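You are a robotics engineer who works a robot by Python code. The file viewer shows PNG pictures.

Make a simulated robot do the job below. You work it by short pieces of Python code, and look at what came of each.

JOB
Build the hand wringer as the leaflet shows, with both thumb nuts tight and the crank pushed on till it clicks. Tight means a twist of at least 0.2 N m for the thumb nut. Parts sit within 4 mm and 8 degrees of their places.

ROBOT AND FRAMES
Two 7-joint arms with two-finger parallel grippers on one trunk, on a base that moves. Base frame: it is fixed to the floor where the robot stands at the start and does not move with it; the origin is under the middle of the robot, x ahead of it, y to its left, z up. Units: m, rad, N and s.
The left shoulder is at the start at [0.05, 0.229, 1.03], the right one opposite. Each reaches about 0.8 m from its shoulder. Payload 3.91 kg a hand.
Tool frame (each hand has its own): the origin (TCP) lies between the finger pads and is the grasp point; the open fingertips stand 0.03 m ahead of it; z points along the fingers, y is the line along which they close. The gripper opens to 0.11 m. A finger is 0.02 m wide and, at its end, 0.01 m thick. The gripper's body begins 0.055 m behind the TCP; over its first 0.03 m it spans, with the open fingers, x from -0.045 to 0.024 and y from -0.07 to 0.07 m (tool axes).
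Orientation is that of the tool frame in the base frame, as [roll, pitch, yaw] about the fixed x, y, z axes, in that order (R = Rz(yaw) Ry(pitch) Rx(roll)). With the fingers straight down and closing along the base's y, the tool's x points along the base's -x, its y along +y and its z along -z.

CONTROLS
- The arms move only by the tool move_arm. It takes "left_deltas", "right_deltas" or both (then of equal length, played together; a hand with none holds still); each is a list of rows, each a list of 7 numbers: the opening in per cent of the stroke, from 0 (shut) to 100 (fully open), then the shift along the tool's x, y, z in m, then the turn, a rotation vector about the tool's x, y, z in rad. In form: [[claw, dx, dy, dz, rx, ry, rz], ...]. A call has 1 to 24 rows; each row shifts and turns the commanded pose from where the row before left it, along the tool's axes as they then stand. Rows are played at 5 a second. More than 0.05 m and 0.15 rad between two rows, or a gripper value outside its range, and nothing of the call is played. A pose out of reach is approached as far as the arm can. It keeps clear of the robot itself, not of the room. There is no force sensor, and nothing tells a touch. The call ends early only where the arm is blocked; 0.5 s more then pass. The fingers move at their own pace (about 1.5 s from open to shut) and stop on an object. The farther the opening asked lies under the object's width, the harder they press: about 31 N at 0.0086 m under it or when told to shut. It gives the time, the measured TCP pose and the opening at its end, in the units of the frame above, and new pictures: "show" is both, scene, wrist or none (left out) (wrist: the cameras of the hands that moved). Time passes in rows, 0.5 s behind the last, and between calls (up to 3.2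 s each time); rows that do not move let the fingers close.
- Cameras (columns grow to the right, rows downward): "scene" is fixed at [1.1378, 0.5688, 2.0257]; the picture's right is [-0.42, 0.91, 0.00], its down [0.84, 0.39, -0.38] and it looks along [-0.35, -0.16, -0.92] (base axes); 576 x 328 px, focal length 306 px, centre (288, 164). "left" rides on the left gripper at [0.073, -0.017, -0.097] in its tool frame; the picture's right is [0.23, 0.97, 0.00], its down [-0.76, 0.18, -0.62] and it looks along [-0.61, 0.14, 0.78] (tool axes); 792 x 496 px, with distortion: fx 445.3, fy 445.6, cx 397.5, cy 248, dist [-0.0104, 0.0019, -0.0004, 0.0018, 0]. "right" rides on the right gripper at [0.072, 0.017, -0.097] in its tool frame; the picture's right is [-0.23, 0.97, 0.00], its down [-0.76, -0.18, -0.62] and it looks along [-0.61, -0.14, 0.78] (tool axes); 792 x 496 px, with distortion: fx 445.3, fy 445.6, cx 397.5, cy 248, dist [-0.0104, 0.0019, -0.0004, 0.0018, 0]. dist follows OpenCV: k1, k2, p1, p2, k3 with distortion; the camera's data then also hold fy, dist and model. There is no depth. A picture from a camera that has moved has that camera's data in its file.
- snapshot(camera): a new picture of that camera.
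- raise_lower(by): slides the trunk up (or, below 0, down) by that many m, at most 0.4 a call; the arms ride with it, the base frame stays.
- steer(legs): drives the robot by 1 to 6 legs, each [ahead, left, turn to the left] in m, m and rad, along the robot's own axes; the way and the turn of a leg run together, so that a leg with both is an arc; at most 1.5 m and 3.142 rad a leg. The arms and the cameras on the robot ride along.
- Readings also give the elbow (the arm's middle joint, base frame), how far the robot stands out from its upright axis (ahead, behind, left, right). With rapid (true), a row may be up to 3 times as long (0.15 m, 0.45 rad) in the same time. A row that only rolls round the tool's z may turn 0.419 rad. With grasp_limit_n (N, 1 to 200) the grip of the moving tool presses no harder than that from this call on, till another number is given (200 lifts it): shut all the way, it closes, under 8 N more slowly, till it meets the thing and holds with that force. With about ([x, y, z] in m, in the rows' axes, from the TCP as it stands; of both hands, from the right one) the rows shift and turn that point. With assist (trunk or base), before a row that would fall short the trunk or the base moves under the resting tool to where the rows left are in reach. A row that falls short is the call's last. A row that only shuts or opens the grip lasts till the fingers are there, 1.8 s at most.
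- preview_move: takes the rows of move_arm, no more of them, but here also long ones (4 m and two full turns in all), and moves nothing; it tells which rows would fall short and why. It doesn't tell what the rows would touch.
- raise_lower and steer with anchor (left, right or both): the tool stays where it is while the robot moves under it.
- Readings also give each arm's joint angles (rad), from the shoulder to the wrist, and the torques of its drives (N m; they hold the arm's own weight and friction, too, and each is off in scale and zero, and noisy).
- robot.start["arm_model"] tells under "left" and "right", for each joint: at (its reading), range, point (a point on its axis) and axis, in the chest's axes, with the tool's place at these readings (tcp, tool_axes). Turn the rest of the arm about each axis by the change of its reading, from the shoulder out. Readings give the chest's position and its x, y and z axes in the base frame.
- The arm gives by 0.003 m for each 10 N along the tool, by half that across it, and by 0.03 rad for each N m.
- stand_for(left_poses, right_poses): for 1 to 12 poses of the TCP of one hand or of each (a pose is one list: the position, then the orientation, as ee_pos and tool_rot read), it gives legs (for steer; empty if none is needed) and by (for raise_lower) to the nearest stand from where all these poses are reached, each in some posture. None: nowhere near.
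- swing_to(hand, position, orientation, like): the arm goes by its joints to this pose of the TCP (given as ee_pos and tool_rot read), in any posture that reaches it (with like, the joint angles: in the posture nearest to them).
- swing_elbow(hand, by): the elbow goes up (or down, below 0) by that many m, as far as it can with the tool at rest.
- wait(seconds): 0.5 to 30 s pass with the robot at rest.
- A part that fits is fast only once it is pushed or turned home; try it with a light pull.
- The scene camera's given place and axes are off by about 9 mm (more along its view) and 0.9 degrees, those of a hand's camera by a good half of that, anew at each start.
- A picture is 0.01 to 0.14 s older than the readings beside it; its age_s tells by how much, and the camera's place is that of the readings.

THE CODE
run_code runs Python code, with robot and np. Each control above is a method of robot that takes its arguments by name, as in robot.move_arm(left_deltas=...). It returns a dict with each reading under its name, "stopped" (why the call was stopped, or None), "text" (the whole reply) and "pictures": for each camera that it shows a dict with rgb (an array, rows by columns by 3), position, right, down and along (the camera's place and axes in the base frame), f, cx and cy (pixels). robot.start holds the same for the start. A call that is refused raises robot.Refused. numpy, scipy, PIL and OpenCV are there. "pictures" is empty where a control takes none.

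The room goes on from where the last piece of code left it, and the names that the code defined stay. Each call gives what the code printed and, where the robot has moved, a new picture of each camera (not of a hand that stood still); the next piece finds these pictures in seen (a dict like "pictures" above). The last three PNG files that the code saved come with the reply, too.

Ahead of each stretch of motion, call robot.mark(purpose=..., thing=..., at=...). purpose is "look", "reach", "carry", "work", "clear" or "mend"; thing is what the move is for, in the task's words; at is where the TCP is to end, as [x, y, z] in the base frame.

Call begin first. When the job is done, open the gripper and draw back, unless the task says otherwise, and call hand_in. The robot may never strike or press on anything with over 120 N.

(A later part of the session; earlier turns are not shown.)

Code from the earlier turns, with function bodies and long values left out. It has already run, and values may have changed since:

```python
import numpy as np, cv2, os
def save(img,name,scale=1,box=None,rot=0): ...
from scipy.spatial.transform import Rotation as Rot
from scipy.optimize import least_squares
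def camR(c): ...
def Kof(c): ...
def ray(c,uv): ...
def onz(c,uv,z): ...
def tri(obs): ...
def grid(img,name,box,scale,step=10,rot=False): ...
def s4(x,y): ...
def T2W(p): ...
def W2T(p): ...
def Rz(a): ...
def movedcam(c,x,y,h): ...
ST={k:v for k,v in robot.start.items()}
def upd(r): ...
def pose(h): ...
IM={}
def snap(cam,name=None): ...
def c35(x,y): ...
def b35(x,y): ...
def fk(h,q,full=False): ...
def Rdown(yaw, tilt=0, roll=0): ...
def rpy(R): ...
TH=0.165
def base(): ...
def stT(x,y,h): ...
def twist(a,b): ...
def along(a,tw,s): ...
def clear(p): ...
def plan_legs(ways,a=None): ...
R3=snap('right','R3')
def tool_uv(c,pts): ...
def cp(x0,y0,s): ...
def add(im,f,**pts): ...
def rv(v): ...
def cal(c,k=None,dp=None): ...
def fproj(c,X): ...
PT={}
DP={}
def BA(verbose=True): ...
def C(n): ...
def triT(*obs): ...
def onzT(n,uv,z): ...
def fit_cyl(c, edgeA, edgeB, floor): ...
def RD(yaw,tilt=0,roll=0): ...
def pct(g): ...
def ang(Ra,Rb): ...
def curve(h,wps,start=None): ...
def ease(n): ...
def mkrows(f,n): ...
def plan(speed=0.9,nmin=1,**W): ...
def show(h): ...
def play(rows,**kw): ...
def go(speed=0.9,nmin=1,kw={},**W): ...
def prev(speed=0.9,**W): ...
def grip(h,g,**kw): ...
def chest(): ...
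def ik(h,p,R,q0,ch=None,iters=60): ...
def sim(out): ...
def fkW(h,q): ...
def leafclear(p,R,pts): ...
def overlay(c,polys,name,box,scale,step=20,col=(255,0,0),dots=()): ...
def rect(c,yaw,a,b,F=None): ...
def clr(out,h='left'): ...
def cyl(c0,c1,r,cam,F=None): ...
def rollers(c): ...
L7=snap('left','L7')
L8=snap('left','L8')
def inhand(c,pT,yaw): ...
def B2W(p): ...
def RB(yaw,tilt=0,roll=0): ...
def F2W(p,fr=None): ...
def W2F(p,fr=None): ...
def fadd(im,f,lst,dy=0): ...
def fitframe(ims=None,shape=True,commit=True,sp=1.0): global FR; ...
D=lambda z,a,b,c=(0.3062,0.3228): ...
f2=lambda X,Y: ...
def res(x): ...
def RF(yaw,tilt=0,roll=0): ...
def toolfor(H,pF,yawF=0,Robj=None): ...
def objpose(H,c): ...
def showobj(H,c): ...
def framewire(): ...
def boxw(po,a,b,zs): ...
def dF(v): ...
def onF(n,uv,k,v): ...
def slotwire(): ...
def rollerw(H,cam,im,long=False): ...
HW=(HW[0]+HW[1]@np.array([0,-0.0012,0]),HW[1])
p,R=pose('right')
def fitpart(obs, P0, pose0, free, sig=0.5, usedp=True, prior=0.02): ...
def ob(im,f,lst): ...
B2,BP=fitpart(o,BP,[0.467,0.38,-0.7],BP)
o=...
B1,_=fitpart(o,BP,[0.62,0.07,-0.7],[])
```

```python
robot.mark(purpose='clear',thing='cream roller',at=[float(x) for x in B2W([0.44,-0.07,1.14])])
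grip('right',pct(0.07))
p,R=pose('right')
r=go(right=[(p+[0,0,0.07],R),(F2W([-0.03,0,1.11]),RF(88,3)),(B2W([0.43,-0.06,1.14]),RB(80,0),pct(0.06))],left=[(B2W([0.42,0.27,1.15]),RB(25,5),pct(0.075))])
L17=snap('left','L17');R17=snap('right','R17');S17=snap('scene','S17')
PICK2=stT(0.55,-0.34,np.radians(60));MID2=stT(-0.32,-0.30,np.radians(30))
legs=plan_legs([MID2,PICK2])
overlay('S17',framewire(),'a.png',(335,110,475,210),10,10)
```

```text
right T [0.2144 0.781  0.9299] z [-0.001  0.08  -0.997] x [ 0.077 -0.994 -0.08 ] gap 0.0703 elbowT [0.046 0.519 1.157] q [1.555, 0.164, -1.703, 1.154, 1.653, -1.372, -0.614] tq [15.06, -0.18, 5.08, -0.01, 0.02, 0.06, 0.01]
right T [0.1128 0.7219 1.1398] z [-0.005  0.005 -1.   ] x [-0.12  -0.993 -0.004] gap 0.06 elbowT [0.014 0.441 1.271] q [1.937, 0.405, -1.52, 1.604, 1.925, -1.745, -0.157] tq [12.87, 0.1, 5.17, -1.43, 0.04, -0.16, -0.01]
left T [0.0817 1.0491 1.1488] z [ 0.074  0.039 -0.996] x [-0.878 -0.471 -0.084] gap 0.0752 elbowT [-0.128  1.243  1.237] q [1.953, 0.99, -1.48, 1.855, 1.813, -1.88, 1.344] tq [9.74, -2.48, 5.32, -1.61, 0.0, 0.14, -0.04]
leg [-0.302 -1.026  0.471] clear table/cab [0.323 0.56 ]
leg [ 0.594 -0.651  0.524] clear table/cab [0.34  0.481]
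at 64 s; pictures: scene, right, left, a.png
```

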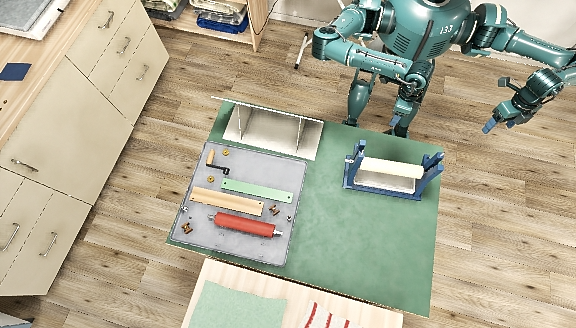

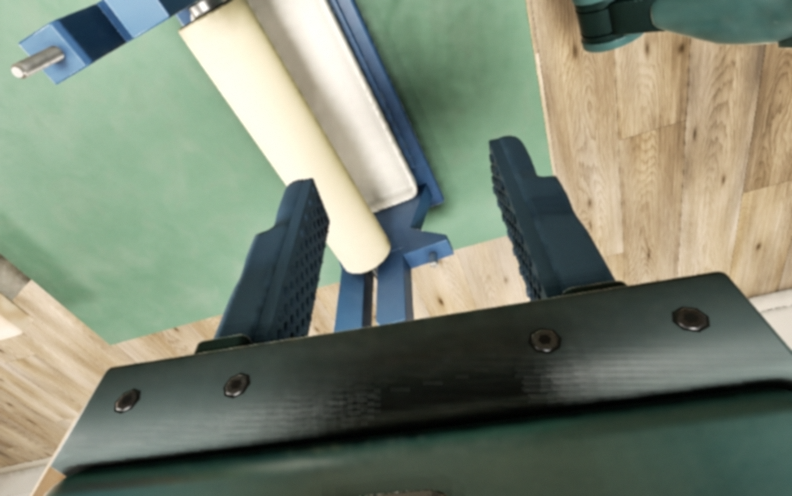

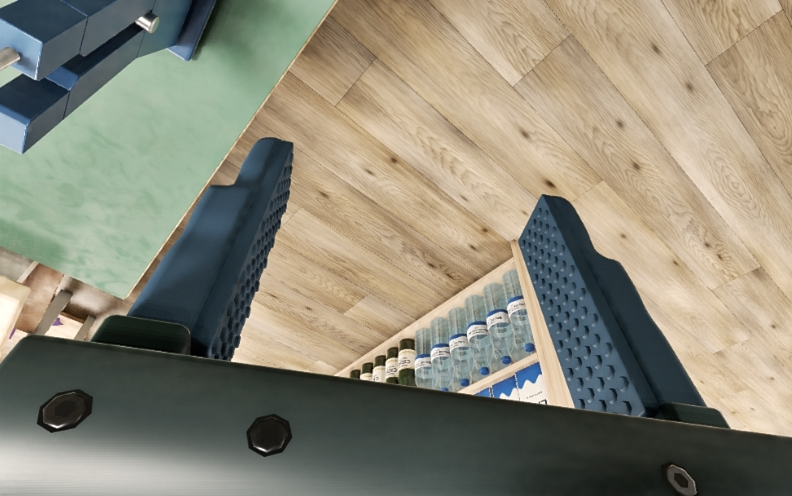

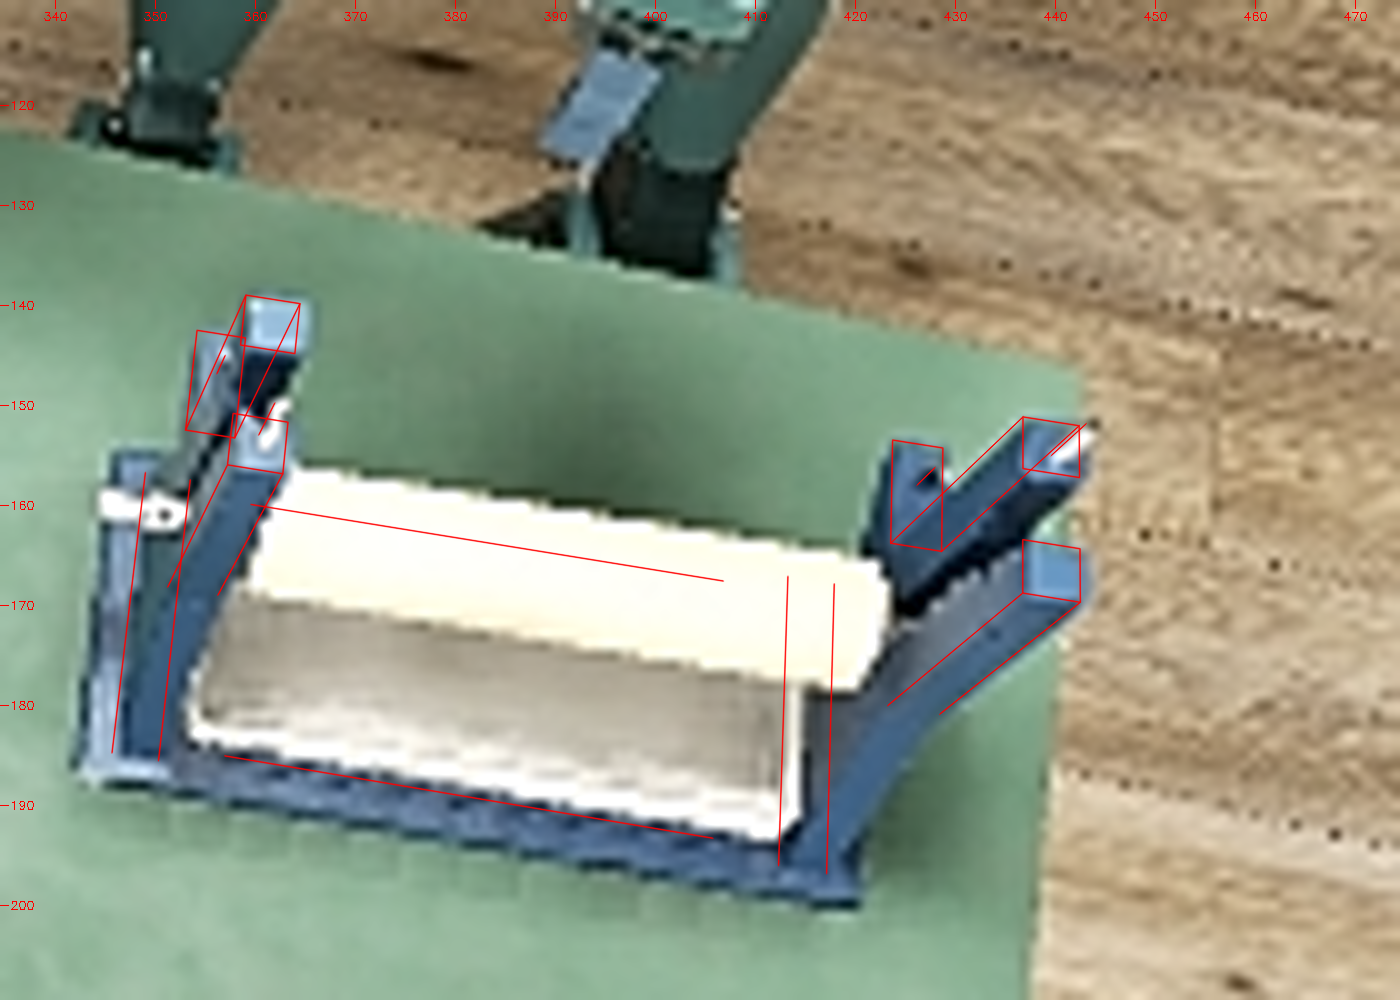

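```python
robot.mark(purpose='reach',thing='red roller (left hand), bearing block (right hand)',at=[float(x) for x in T2W([0.553,0.288,0.84])])
def drive(ways):
    r=upd(robot.steer(legs=plan_legs(ways)));print('at',W2T([*base()[:2],0])[:2],np.degrees(base()[2]-TH).round(1),'clock',ST['clock']);return r
drive([MID2,PICK2]);show('left');show('right')
L18=snap('left','L18');R18=snap('right','R18')
def blockw(fr=None,po=None):
    p=BP;W=[]
    F=(lambda v:F2W(v,fr)) if po is None else (lambda v:po[0]+(np.array(v,float)-[0,0,p['z0']])@po[1].T)
    for s in(1,-1):
        for z in(p['zt'],p['zf']):
            W.append(F([[x,s*y,z] for x,y in((p['a'],p['vi']),(p['a'],p['vo']),(-p['a'],p['vo']),(-p['a'],p['vi']),(p['a'],p['vi']))]))
    t=np.linspace(0,2*np.pi,17);W.append(F(np.stack([.004*np.cos(t),.004*np.sin(t),0*t+p['zp']],1)))
    W.append(F([[x*p['w'],y*p['vi'],p['z0']] for x,y in((1,1),(1,-1),(-1,-1),(-1,1),(1,1))]))
    return W
rc=np.array([0.5525,0.2885,0.828]);wd=np.array([-0.027,1,0])
def redw(c): return cyl(rc-0.115*wd,rc+0.115*wd,0.025,c)+cyl(rc+0.122*wd,rc+0.151*wd,0.006,c)+cyl(rc-0.122*wd,rc-0.151*wd,0.006,c)
overlay('L18',redw(C('L18'))+blockw(B2),'a.png',(0,0,500,330),3)
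overlay('R18',blockw(B1),'b.png',(150,0,550,300),3.5)
```

```text
leg [-0.302 -1.026  0.471] clear table/cab [0.323 0.56 ]
leg [ 0.594 -0.651  0.524] clear table/cab [0.34  0.481]
at [ 0.5724 -0.3361] 61.2 clock 79.1
left T [0.5387 0.1642 1.149 ] z [ 0.006  0.086 -0.996] x [-0.063 -0.994 -0.086] gap 0.0752 elbowT [0.259 0.092 1.239] q [1.951, 0.988, -1.48, 1.855, 1.813, -1.88, 1.344] tq [9.78, -1.84, 5.62, -1.45, 0.0, 0.16, 0.0]
right T [0.8336 0.0192 1.1402] z [-0.007 -0.003 -1.   ] x [ 0.779 -0.626 -0.004] gap 0.06 elbowT [ 1.016 -0.212  1.27 ] q [1.937, 0.403, -1.52, 1.602, 1.925, -1.745, -0.157] tq [13.04, 0.62, 5.46, -1.3, 0.06, -0.06, 0.04]
at 79 s; pictures: scene, right, left, a.png, b.png
```

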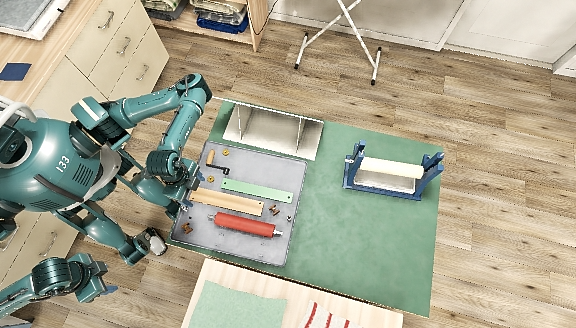

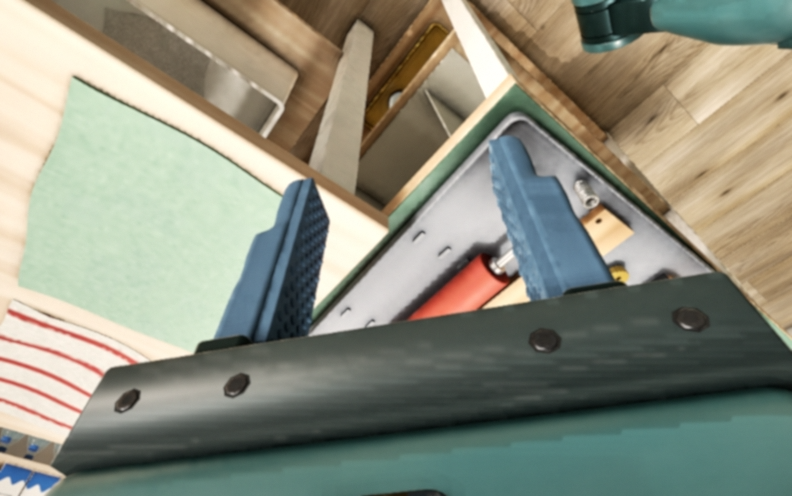

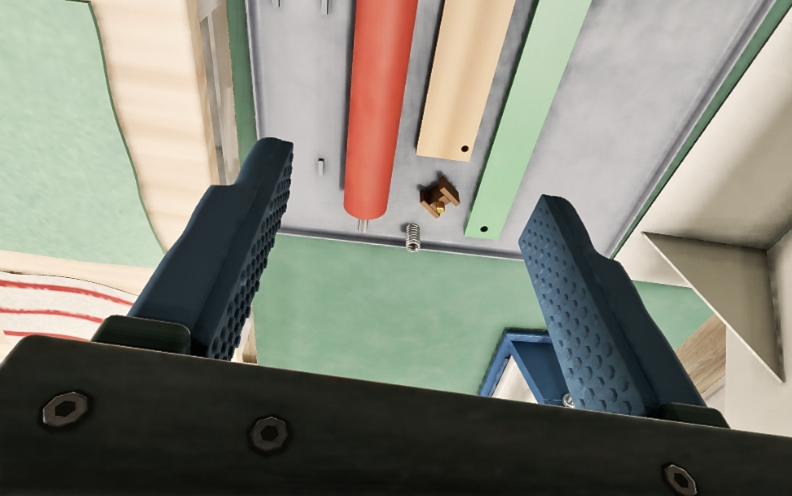

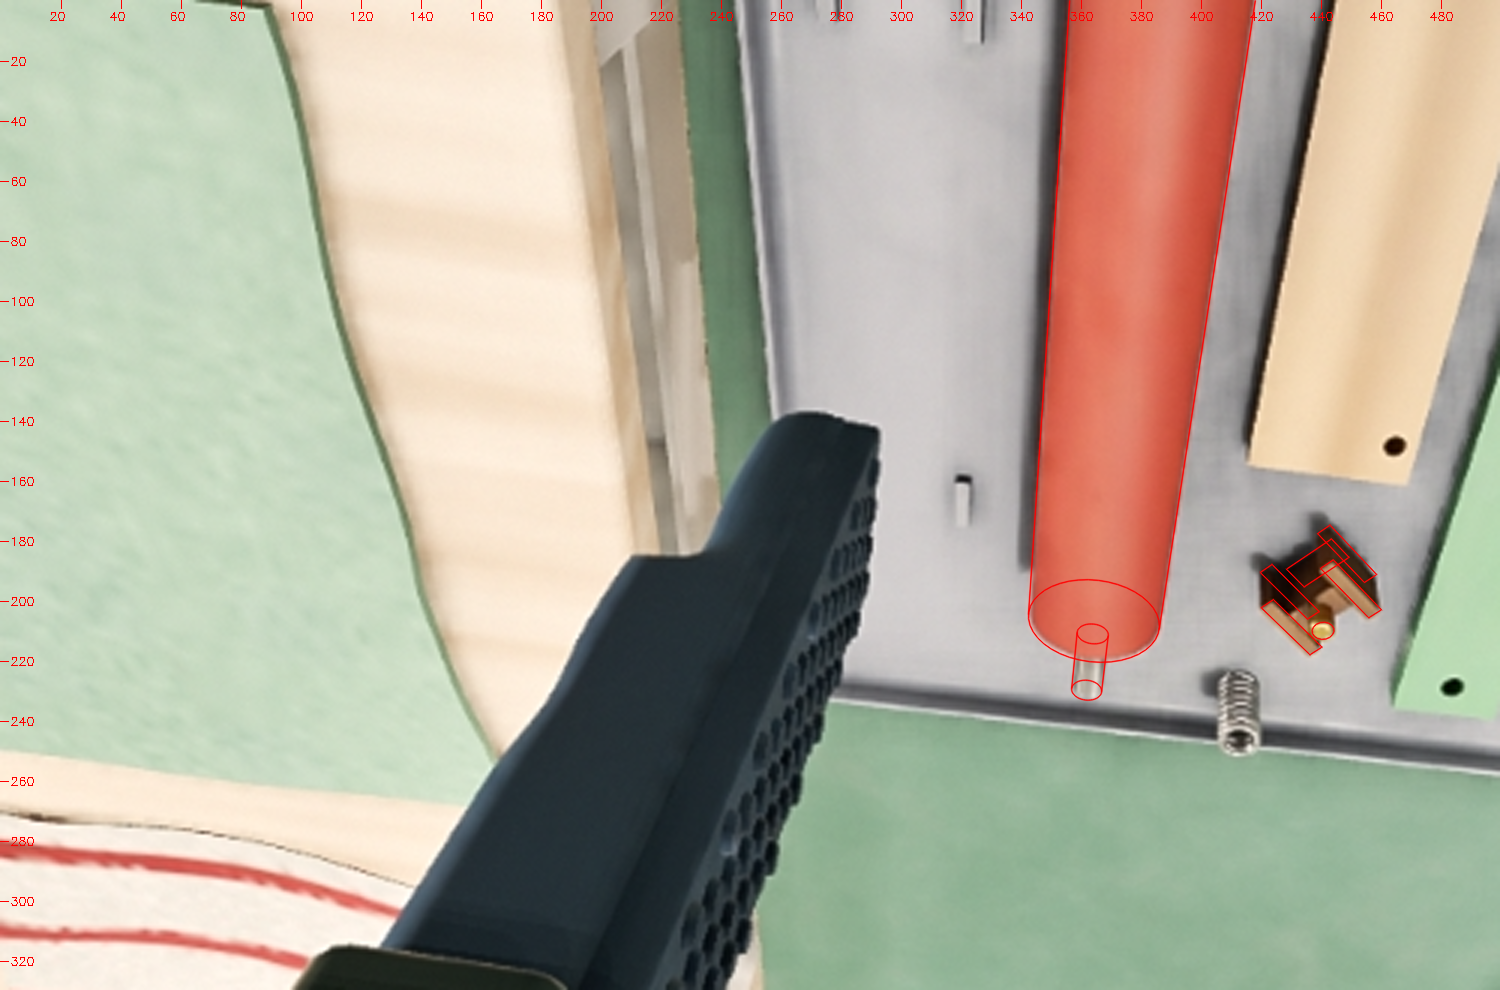

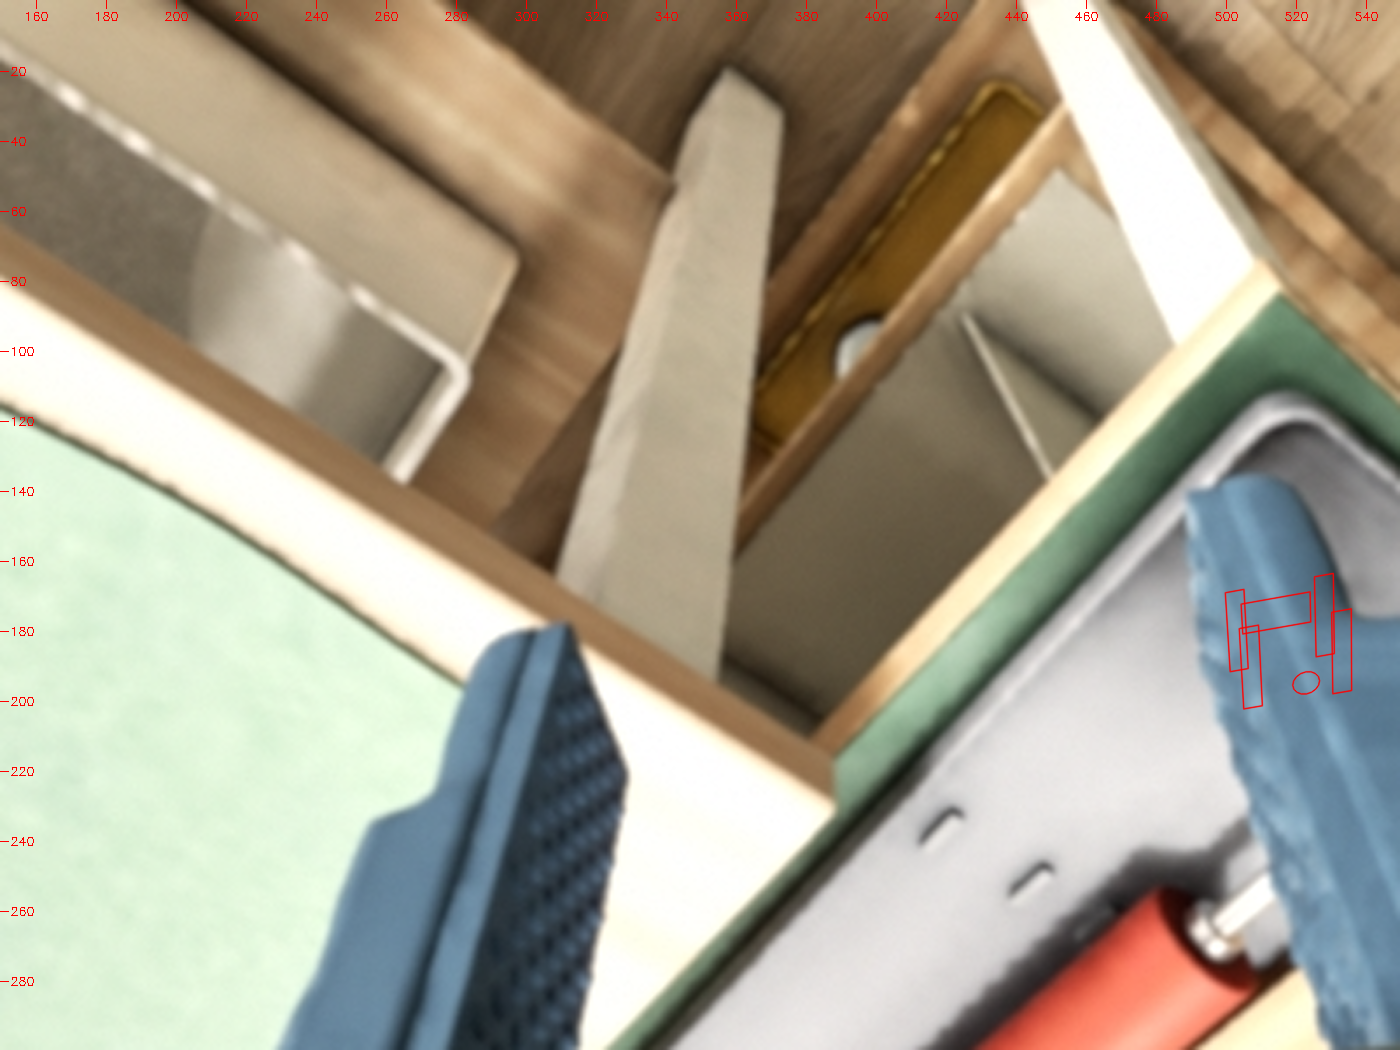

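```python
print('side table corner',triT(('R18',(260.7+0,65.7+0)),('S0',(206,258))) if False else triT(('R18',cp(150,0,3.5)(836,808)),('S0',(206,258))))
Rr=RD(91.5,3);gR=T2W([0.5523,0.2895,0.840])
Rb=RD(np.degrees(B1[2])+180,0);gB=T2W([B1[0],B1[1],0.853])
WL=[(gR+[0,0,0.13],Rr,pct(0.065)),(gR+[0,0,0.05],Rr,pct(0.059)),(gR,Rr)]
WR=[(T2W([0.68,0.055,1.02]),Rb,pct(0.05)),(gB+[0,0,0.05],Rb,pct(0.048))]
out=prev(0.8,left=WL,right=WR);sim(out);print(clr(out))
```

```text
side table corner (array([0.7091, 0.1929, 0.8514]), array([0.0015, 0.0015]))
11 rows: every row is in reach
left 0 tcp [0.539 0.164 1.149] wr [0.538 0.148 1.338] el [0.261 0.089 1.236] q [ 1.95  0.99 -1.48  1.85  1.81 -1.88  1.34] 0.0
left 3 tcp [0.547 0.242 1.081] wr [0.547 0.228 1.271] el [0.28  0.103 1.211] q [ 1.81  0.94 -1.56  1.62  1.65 -1.73  1.16] 0.0
left 6 tcp [0.552 0.288 0.988] wr [0.552 0.278 1.178] el [0.301 0.113 1.178] q [ 1.64  0.87 -1.63  1.43  1.57 -1.54  1.08] 0.0
left 9 tcp [0.552 0.289 0.882] wr [0.553 0.28  1.071] el [0.31  0.115 1.137] q [ 1.46  0.84 -1.69  1.38  1.49 -1.33  1.08] 0.0
left 11 tcp [0.552 0.289 0.84 ] wr [0.553 0.28  1.03 ] el [0.317 0.115 1.119] q [ 1.38  0.81 -1.71  1.32  1.46 -1.25  1.07] 0.0
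right 0 tcp [0.834 0.019 1.14 ] wr [0.835 0.02  1.33 ] el [ 1.017 -0.212  1.27 ] q [ 1.94  0.4  -1.52  1.59  1.92 -1.75 -0.16] 0.0
right 3 tcp [0.757 0.036 1.096] wr [0.758 0.037 1.286] el [ 0.977 -0.168  1.259] q [ 1.88  0.21 -1.56  1.58  1.88 -1.64  0.  ] 0.0
right 6 tcp [0.686 0.054 1.027] wr [0.686 0.054 1.217] el [ 0.925 -0.128  1.229] q [ 1.79  0.   -1.64  1.51  1.79 -1.52  0.12] 0.0
right 9 tcp [0.635 0.067 0.941] wr [0.635 0.067 1.131] el [ 0.877 -0.104  1.183] q [ 1.65 -0.17 -1.76  1.37  1.69 -1.39  0.16] 0.0
right 11 tcp [0.621 0.072 0.903] wr [0.621 0.072 1.093] el [ 0.86  -0.099  1.161] q [ 1.58 -0.23 -1.81  1.3   1.64 -1.34  0.15] 0.0
[0.145 0.142 0.138 0.134 0.131 0.128 0.124 0.117 0.111 0.108 0.107 0.108]
at 79 s; pictures: scene
```

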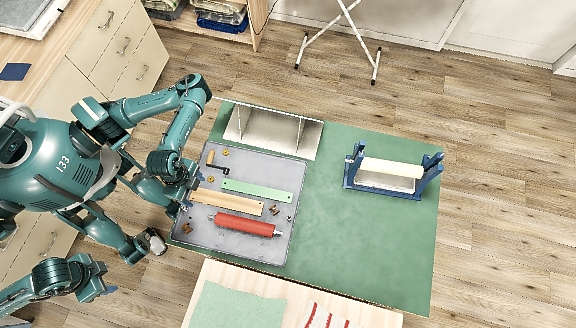

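```python
go(0.8,left=WL,right=WR)
L19=snap('left','L19');R19=snap('right','R19')
overlay('R19',blockw(B1),'a.png',(270,0,530,260),5,10)
overlay('L19',redw(C('L19'))+blockw(B2),'b.png',(0,0,792,400),2)
```

```text
left T [0.5512 0.2878 0.839 ] z [-0.006  0.049 -0.999] x [ 0.024 -0.999 -0.049] gap 0.0587 elbowT [0.317 0.115 1.116] q [1.356, 0.815, -1.681, 1.326, 1.44, -1.255, 1.075] tq [13.4, 1.84, 5.78, 0.52, 0.06, 0.13, 0.01]
right T [0.6205 0.0708 0.9046] z [ 0.001 -0.    -1.   ] x [ 0.764 -0.646  0.001] gap 0.0487 elbowT [ 0.86  -0.1    1.161] q [1.56, -0.23, -1.806, 1.304, 1.621, -1.342, 0.159] tq [11.55, 0.15, 5.05, 0.3, -0.09, 0.03, 0.07]
at 82 s; pictures: scene, right, left, a.png, b.png
```

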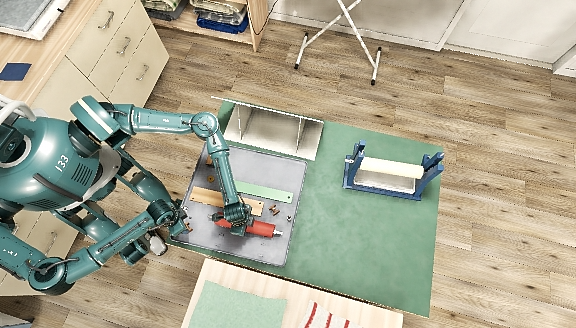

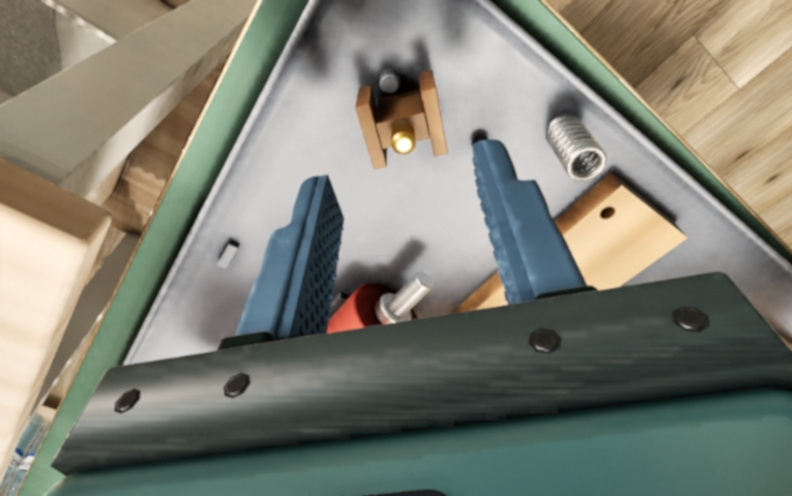

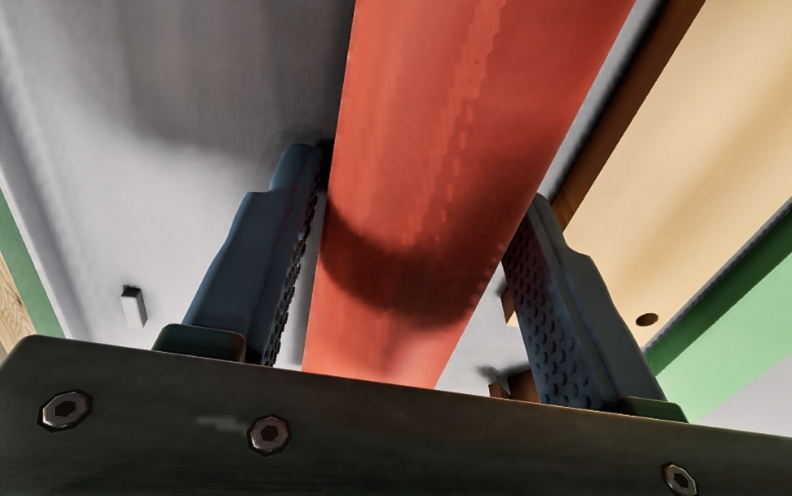

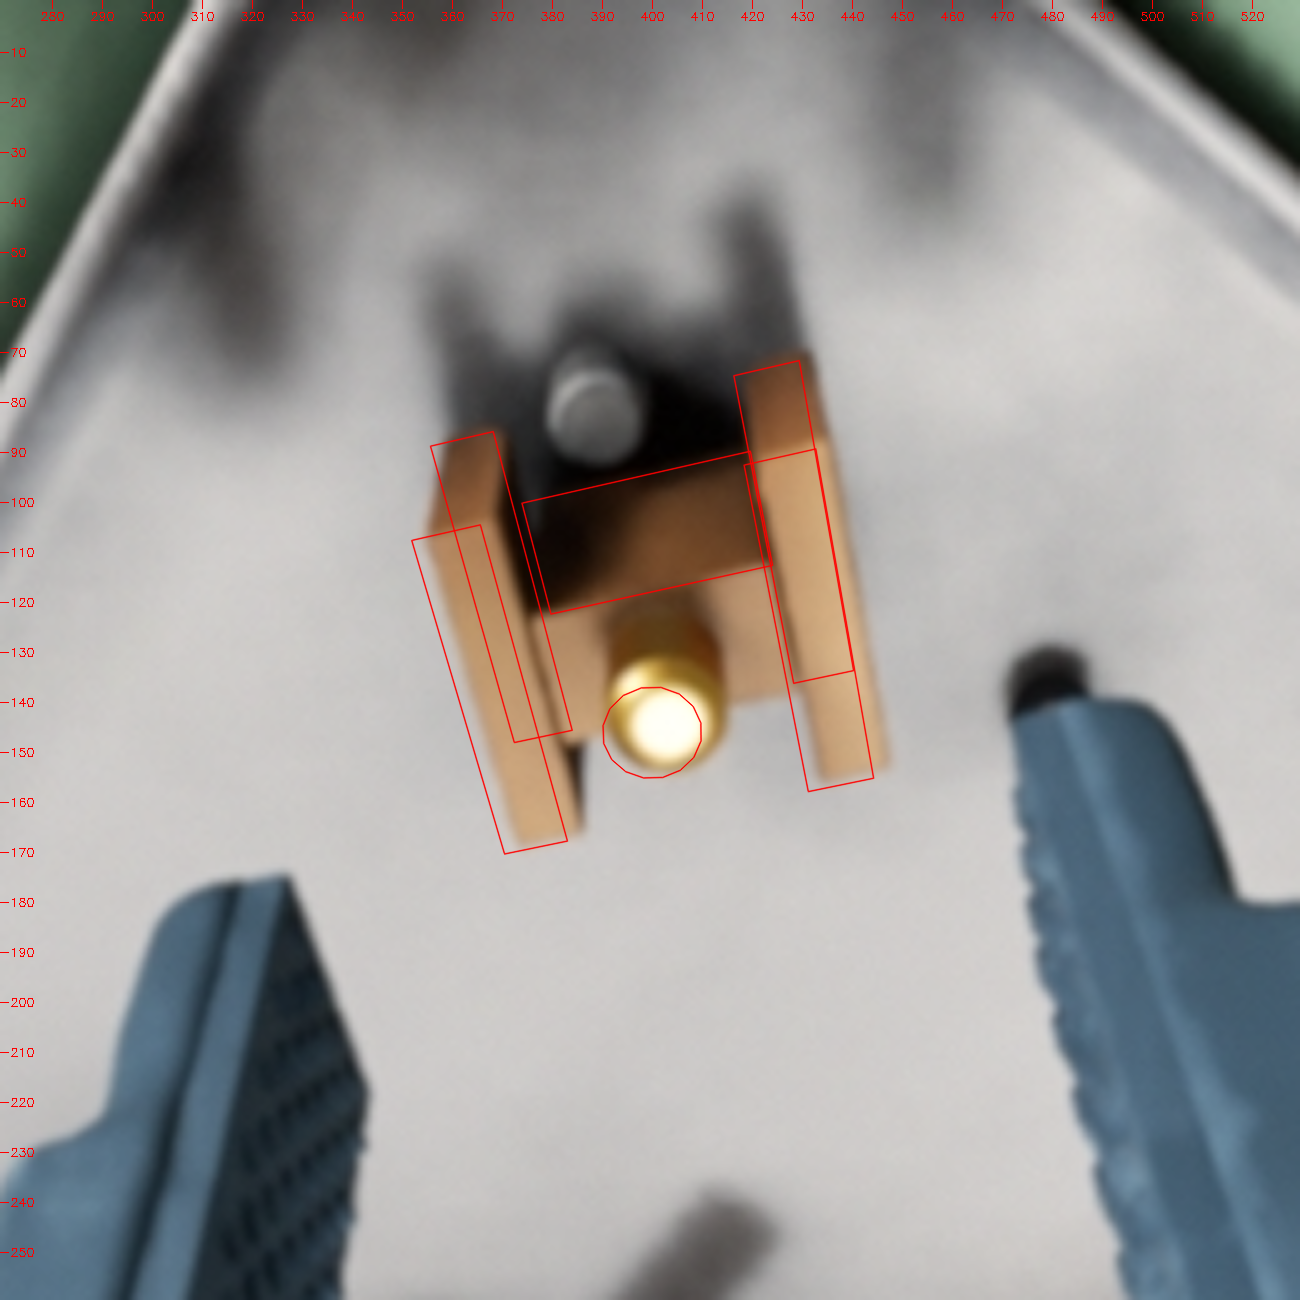

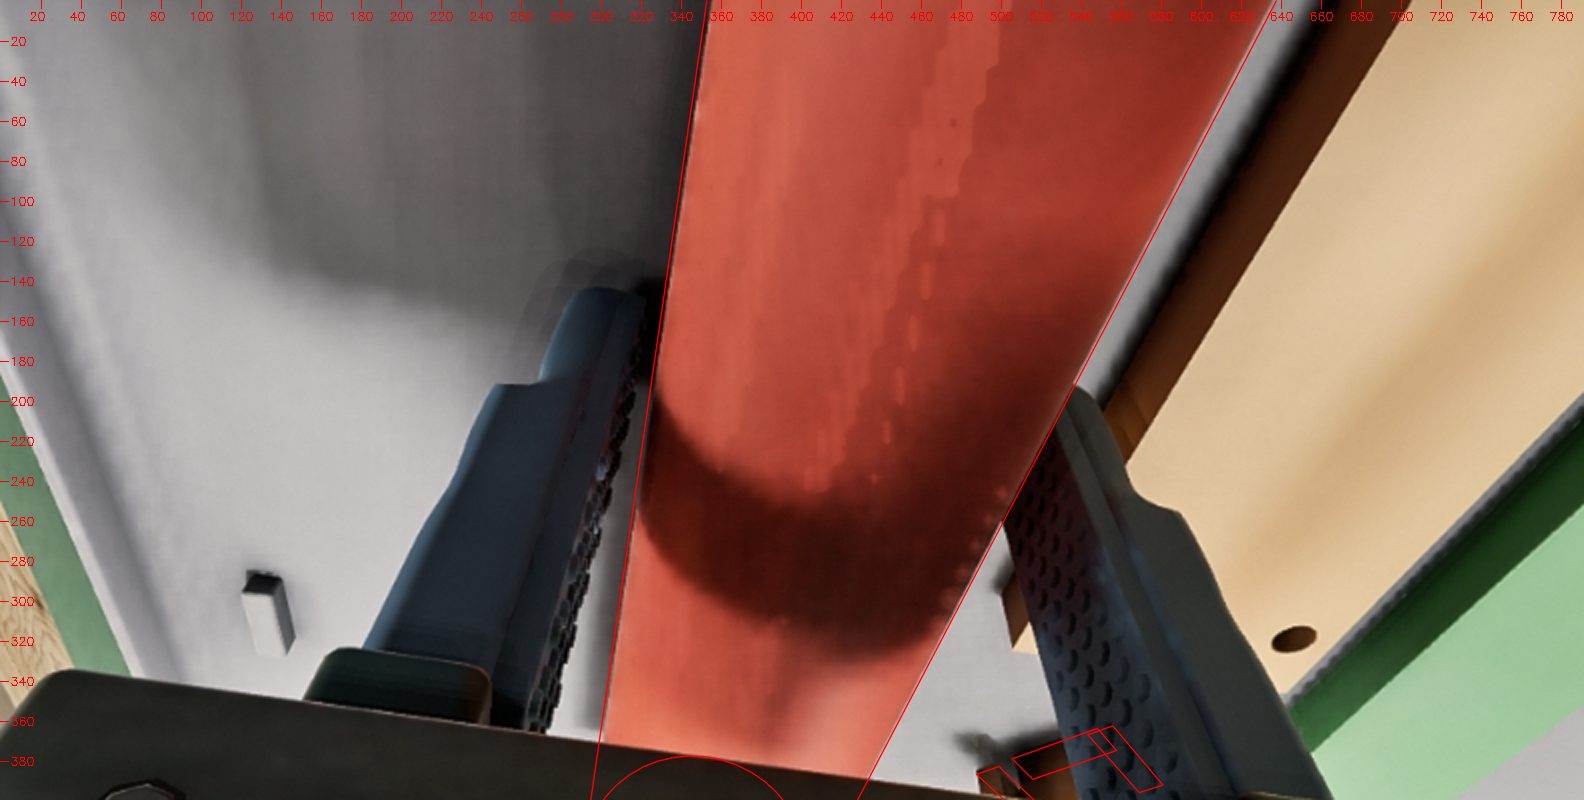

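```python
f=cp(270,0,5)
o=ob('R19',f,[('a,vo,zt',(426,528)),('-a,vo,zt',(519,843)),('-a,vi,zt',(581,829)),('a,vi,zt',(493,514)),('a,-vi,zt',(759,452)),('a,-vo,zt',(830,436)),('-a,-vi,zt',(823,780)),('-a,-vo,zt',(892,766)),('0,0,zp',(668,722))])
B1,_=fitpart(o,BP,B1,[])
print('spring1 top',triT(('R19',(586.5,164)),('R18',(591,200.5)),('R2',cp(320,80,4.5)(122,1040))),onzT('R19',(586.5,164),0.836))
print('wh1',onzT('R19',(607.7,212),0.816),W2T(PT['wh1']))
Rb=RD(np.degrees(B1[2])+180,0);gB=T2W([B1[0],B1[1],0.8525])
go(0.5,right=[(gB,Rb,pct(0.046))])
play({'left':[[0.,0,0,0,0,0,0]],'right':[[0.,0,0,0,0,0,0]]})
L20=snap('left','L20');R20=snap('right','R20')
HR=inhand('L19',[0.5525,0.288,0.828],1.5);print(HR)
overlay('R20',blockw(B1),'a.png',(270,80,530,340),5,10)
```

```text
pos [0.621 0.07 ] yaw -40.1 {} err [0.2 0.2 0.3 0.3 0.1 0.2 0.1 0.6 0.2]
spring1 top (array([0.5497, 0.0332, 0.8367]), array([0.0008, 0.0009, 0.0005])) [0.5483 0.033  0.836 ]
wh1 [0.5023 0.0472 0.816 ] [0.5028 0.0481 0.816 ]
right T [0.6205 0.07   0.8517] z [ 0.  0. -1.] x [ 0.764 -0.646 -0.   ] gap 0.0468 elbowT [ 0.853 -0.096  1.125] q [1.478, -0.246, -1.861, 1.262, 1.562, -1.288, 0.15] tq [12.2, 0.25, 4.89, 0.37, -0.07, 0.03, -0.01]
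left T [0.5516 0.2881 0.8388] z [-0.001  0.051 -0.999] x [ 0.027 -0.998 -0.051] gap 0.0494 elbowT [0.314 0.118 1.114] q [1.375, 0.822, -1.681, 1.34, 1.449, -1.271, 1.079] tq [12.71, 1.24, 5.5, 0.12, -0.01, -0.08, -0.02]
right T [0.6212 0.0699 0.8514] z [ 0.  0. -1.] x [ 0.764 -0.646 -0.   ] gap 0.0329 elbowT [ 0.856 -0.097  1.124] q [1.477, -0.246, -1.862, 1.26, 1.56, -1.288, 0.15] tq [12.58, -0.68, 5.21, 0.19, 0.04, -0.06, 0.02]
(array([ 0.0004, -0.0014,  0.011 ]), array([[-0.0024, -0.9988, -0.049 ],
       [-1.    ,  0.0022,  0.0046],
       [-0.0045,  0.049 , -0.9988]]))
at 84 s; pictures: scene, right, left, a.png
```

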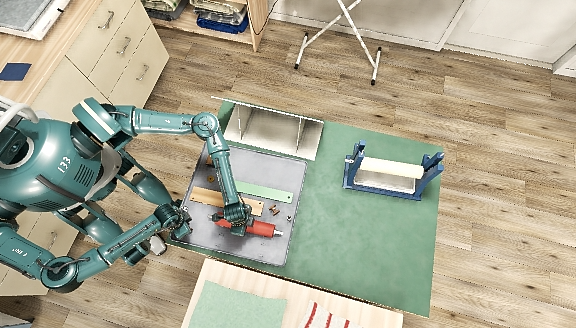

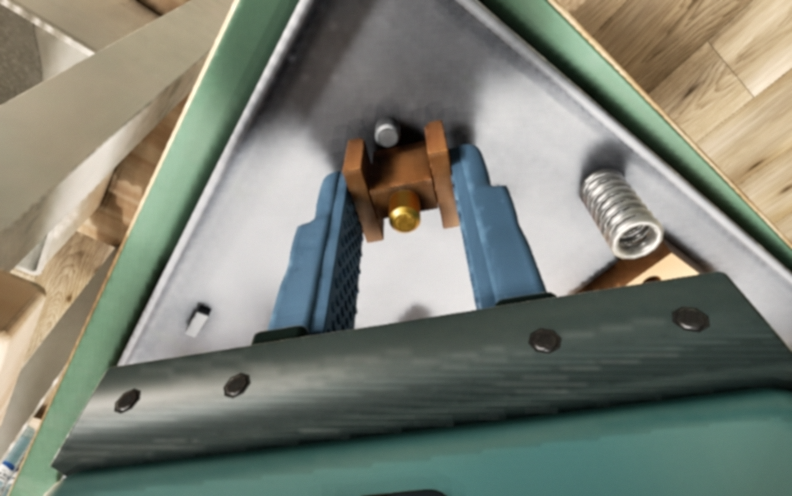

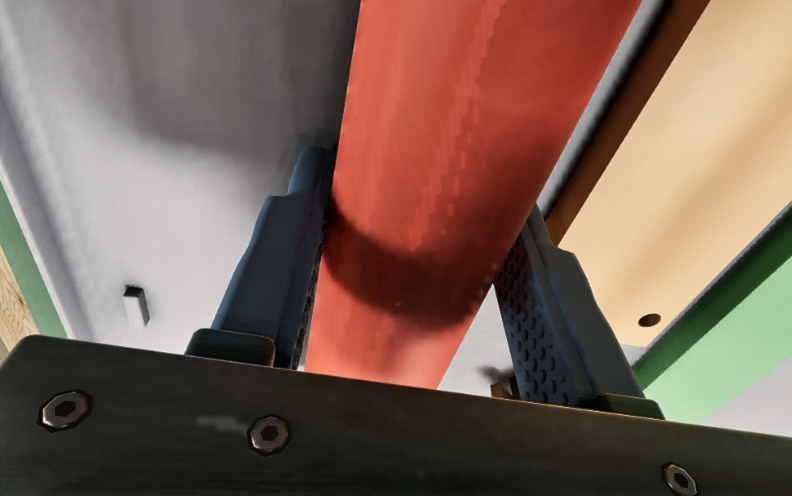

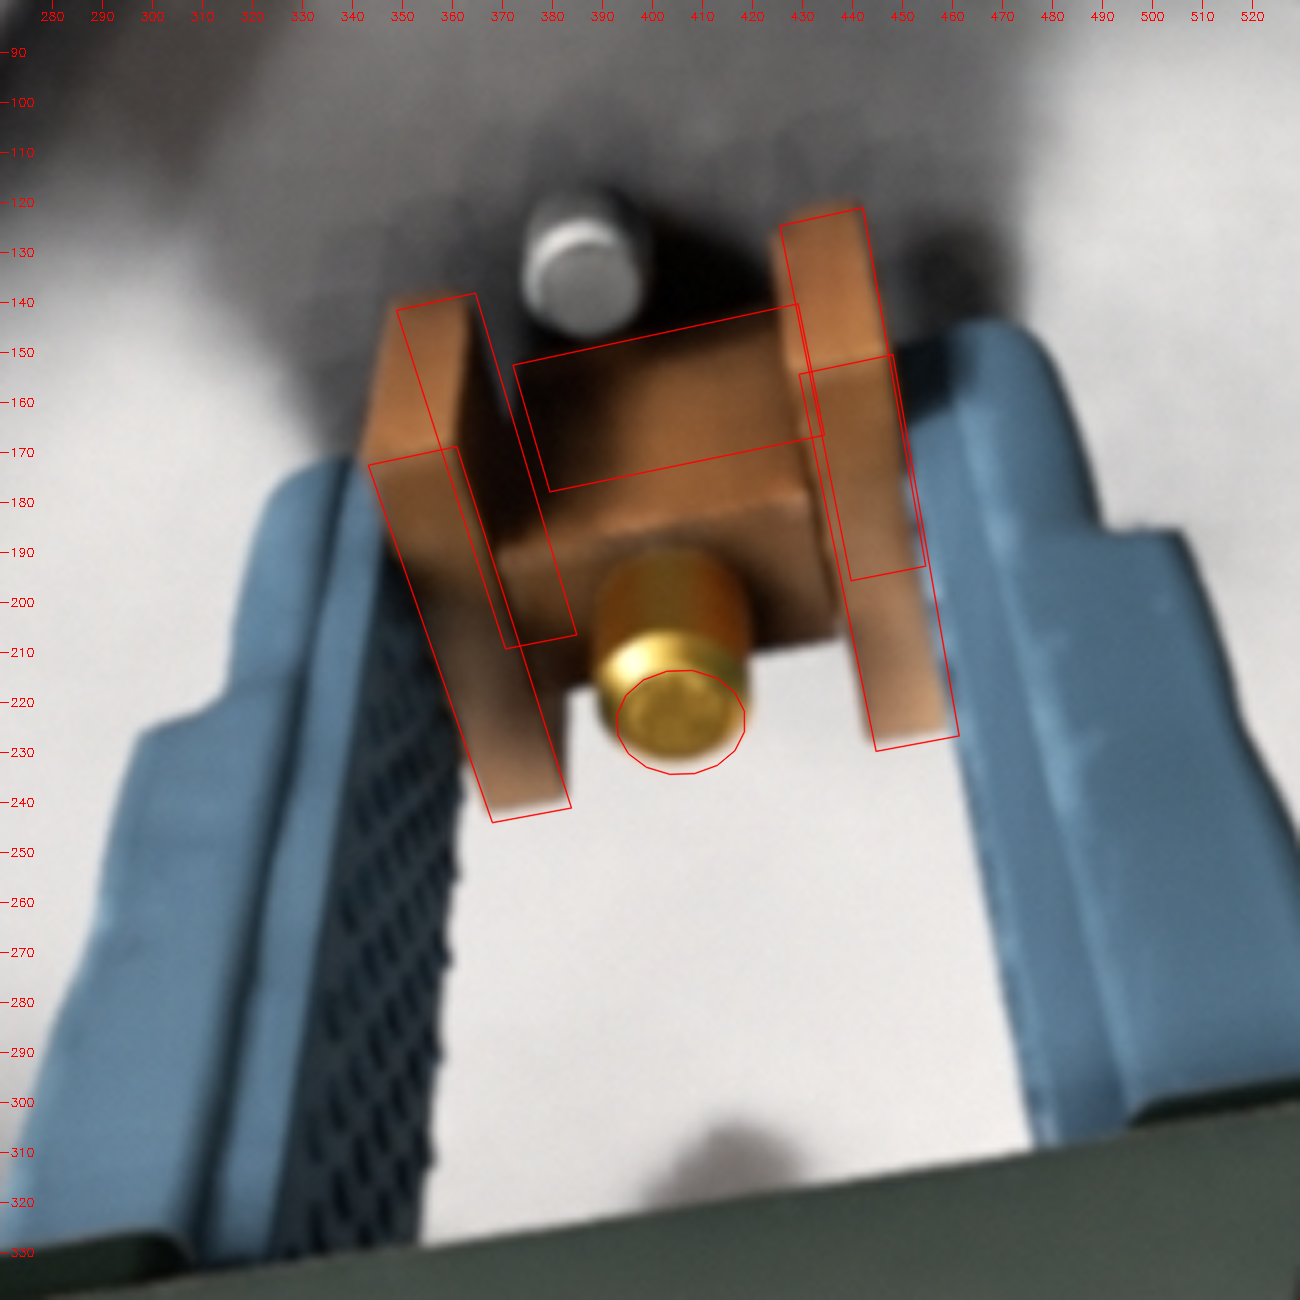

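```python
HR=(np.array([0.0004,0,0.011]),Rot.from_euler('z',0).as_matrix()@HR[1])
HB=inhand('R20',[B1[0],B1[1],BP['z0']],np.degrees(B1[2])+180);HB=(HB[0]*[1,0,1]+[0.0004,0,0],HB[1]);print(HB)
robot.mark(purpose='carry',thing='red roller and bearing block',at=[float(x) for x in F2W([0,0,0.98])])
pl,Rl=pose('left');pr,Rr_=pose('right')
WL=[(pl+[0,0,0.06],Rl),(B2W([0.52,0.27,1.06]),RB(10,3)),(B2W([0.48,0.17,1.15]),RB(-45,3)),(B2W([0.47,0.09,1.16]),RB(-90,3))]
WR=[(pr+[0,0,0.05],Rr_),(B2W([0.41,0.0,1.03]),RB(55,0)),(B2W([0.43,-0.18,1.14]),RB(20,0)),(B2W([0.45,-0.27,1.16]),RB(0,0))]
out=prev(left=WL,right=WR);sim(out);print(clr(out))
```

```text
(array([0.0002, 0.    , 0.0484]), array([[-1.    ,  0.0022, -0.    ],
       [ 0.0022,  1.    , -0.0006],
       [-0.    , -0.0006, -1.    ]]))
21 rows: every row is in reach
left 0 tcp [0.552 0.288 0.839] wr [0.552 0.279 1.029] el [0.313 0.116 1.113] q [ 1.37  0.82 -1.68  1.34  1.45 -1.27  1.08] 0.0
left 3 tcp [0.556 0.284 0.945] wr [0.555 0.274 1.134] el [0.3   0.116 1.154] q [ 1.55  0.88 -1.62  1.45  1.52 -1.48  1.02] 0.0
left 6 tcp [0.586 0.25  1.059] wr [0.583 0.241 1.249] el [0.313 0.117 1.198] q [ 1.74  0.83 -1.54  1.52  1.64 -1.7   0.88] 0.0
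left 9 tcp [0.611 0.217 1.109] wr [0.605 0.21  1.298] el [0.33  0.118 1.218] q [ 1.82  0.76 -1.49  1.55  1.72 -1.79  0.62] 0.0
left 12 tcp [0.638 0.184 1.141] wr [0.629 0.179 1.331] el [0.351 0.118 1.233] q [ 1.86  0.69 -1.43  1.56  1.78 -1.84  0.35] 0.0
left 15 tcp [0.666 0.156 1.153] wr [0.656 0.155 1.343] el [0.377 0.119 1.238] q [ 1.86  0.61 -1.39  1.55  1.81 -1.86  0.08] 0.0
left 18 tcp [0.697 0.133 1.159] wr [0.687 0.135 1.348] el [0.407 0.119 1.241] q [ 1.85  0.51 -1.36  1.52  1.83 -1.87 -0.22] 0.0
left 21 tcp [0.72  0.119 1.16 ] wr [0.711 0.124 1.35 ] el [0.431 0.117 1.242] q [ 1.84  0.43 -1.35  1.47  1.82 -1.88 -0.45] 0.0001
right 0 tcp [0.621 0.07  0.851] wr [0.621 0.07  1.041] el [ 0.856 -0.098  1.125] q [ 1.48 -0.24 -1.86  1.27  1.56 -1.29  0.15] 0.0
right 3 tcp [0.625 0.069 0.92 ] wr [0.625 0.069 1.11 ] el [ 0.869 -0.099  1.163] q [ 1.6  -0.2  -1.76  1.35  1.64 -1.39  0.22] 0.0
right 6 tcp [0.687 0.05  0.979] wr [0.687 0.05  1.169] el [ 0.93  -0.124  1.2  ] q [ 1.71  0.01 -1.69  1.55  1.71 -1.46  0.38] 0.0
right 9 tcp [0.769 0.023 1.029] wr [0.769 0.023 1.219] el [ 0.996 -0.173  1.227] q [ 1.8   0.28 -1.64  1.72  1.79 -1.53  0.46] 0.0
right 12 tcp [ 0.838 -0.005  1.083] wr [ 0.838 -0.005  1.273] el [ 1.038 -0.229  1.25 ] q [ 1.9   0.49 -1.61  1.79  1.88 -1.63  0.59] 0.0
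right 15 tcp [ 0.909 -0.036  1.128] wr [ 0.909 -0.036  1.318] el [ 1.066 -0.286  1.262] q [ 1.99  0.69 -1.6   1.78  1.95 -1.74  0.67] 0.0
right 18 tcp [ 0.978 -0.059  1.152] wr [ 0.978 -0.059  1.342] el [ 1.081 -0.329  1.261] q [ 2.05  0.83 -1.62  1.72  1.94 -1.82  0.74] 0.0
right 21 tcp [ 1.026 -0.072  1.16 ] wr [ 1.026 -0.072  1.35 ] el [ 1.087 -0.351  1.257] q [ 2.07  0.9  -1.64  1.65  1.91 -1.86  0.78] 0.0001
[0.102 0.101 0.103 0.109 0.121 0.135 0.147 0.156 0.165 0.173 0.182 0.19  0.198 0.206 0.214 0.221 0.229 0.238 0.246 0.255 0.262 0.266]
at 84 s; pictures: scene
```

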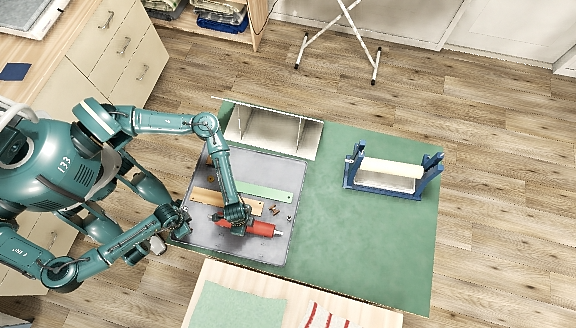

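```python
go(left=WL,right=WR)
ASM=stT(-0.345,0.735,np.radians(4.3))
drive([stT(-0.325,-0.305,np.radians(30)),ASM]);show('left');show('right')
L21=snap('left','L21');R21=snap('right','R21')
overlay('R21',framewire()+slotwire()+blockw(po=objpose(HB,'R21')),'a.png',(300,0,792,330),3)
```

```text
left T [0.7193 0.1201 1.1593] z [ 0.045 -0.029 -0.999] x [-0.876  0.48  -0.053] gap 0.0494 elbowT [0.428 0.113 1.258] q [1.916, 0.443, -1.454, 1.471, 1.894, -1.812, -0.475] tq [16.38, 0.07, 8.07, -2.27, 0.13, 0.11, -0.05]
right T [ 1.0271 -0.0721  1.1605] z [ 0.004  0.    -1.   ] x [-0.483 -0.876 -0.002] gap 0.0329 elbowT [ 1.086 -0.354  1.257] q [2.086, 0.902, -1.669, 1.646, 1.915, -1.848, 0.778] tq [10.9, -2.93, 5.4, -1.66, 0.08, -0.2, 0.09]
leg [-0.613  0.671 -0.544] clear table/cab [0.336 0.477]
leg [ 0.29   1.008 -0.449] clear table/cab [0.345 0.555]
at [-0.3195  0.7262] 3.8 clock 103.4
left T [0.1474 0.8428 1.1607] z [ 0.001 -0.053 -0.999] x [-0.063  0.997 -0.053] gap 0.0494 elbowT [-0.019  1.087  1.259] q [1.918, 0.442, -1.454, 1.47, 1.894, -1.812, -0.475] tq [16.16, 0.33, 8.12, -1.66, 0.16, 0.29, -0.02]
right T [0.1494 0.4823 1.1598] z [-0.     0.002 -1.   ] x [-0.998 -0.062  0.   ] gap 0.0329 elbowT [-0.06   0.279  1.258] q [2.084, 0.901, -1.667, 1.644, 1.918, -1.85, 0.778] tq [11.1, -2.65, 4.88, -0.99, -0.01, -0.12, 0.03]
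at 103 s; pictures: scene, right, left, a.png
```

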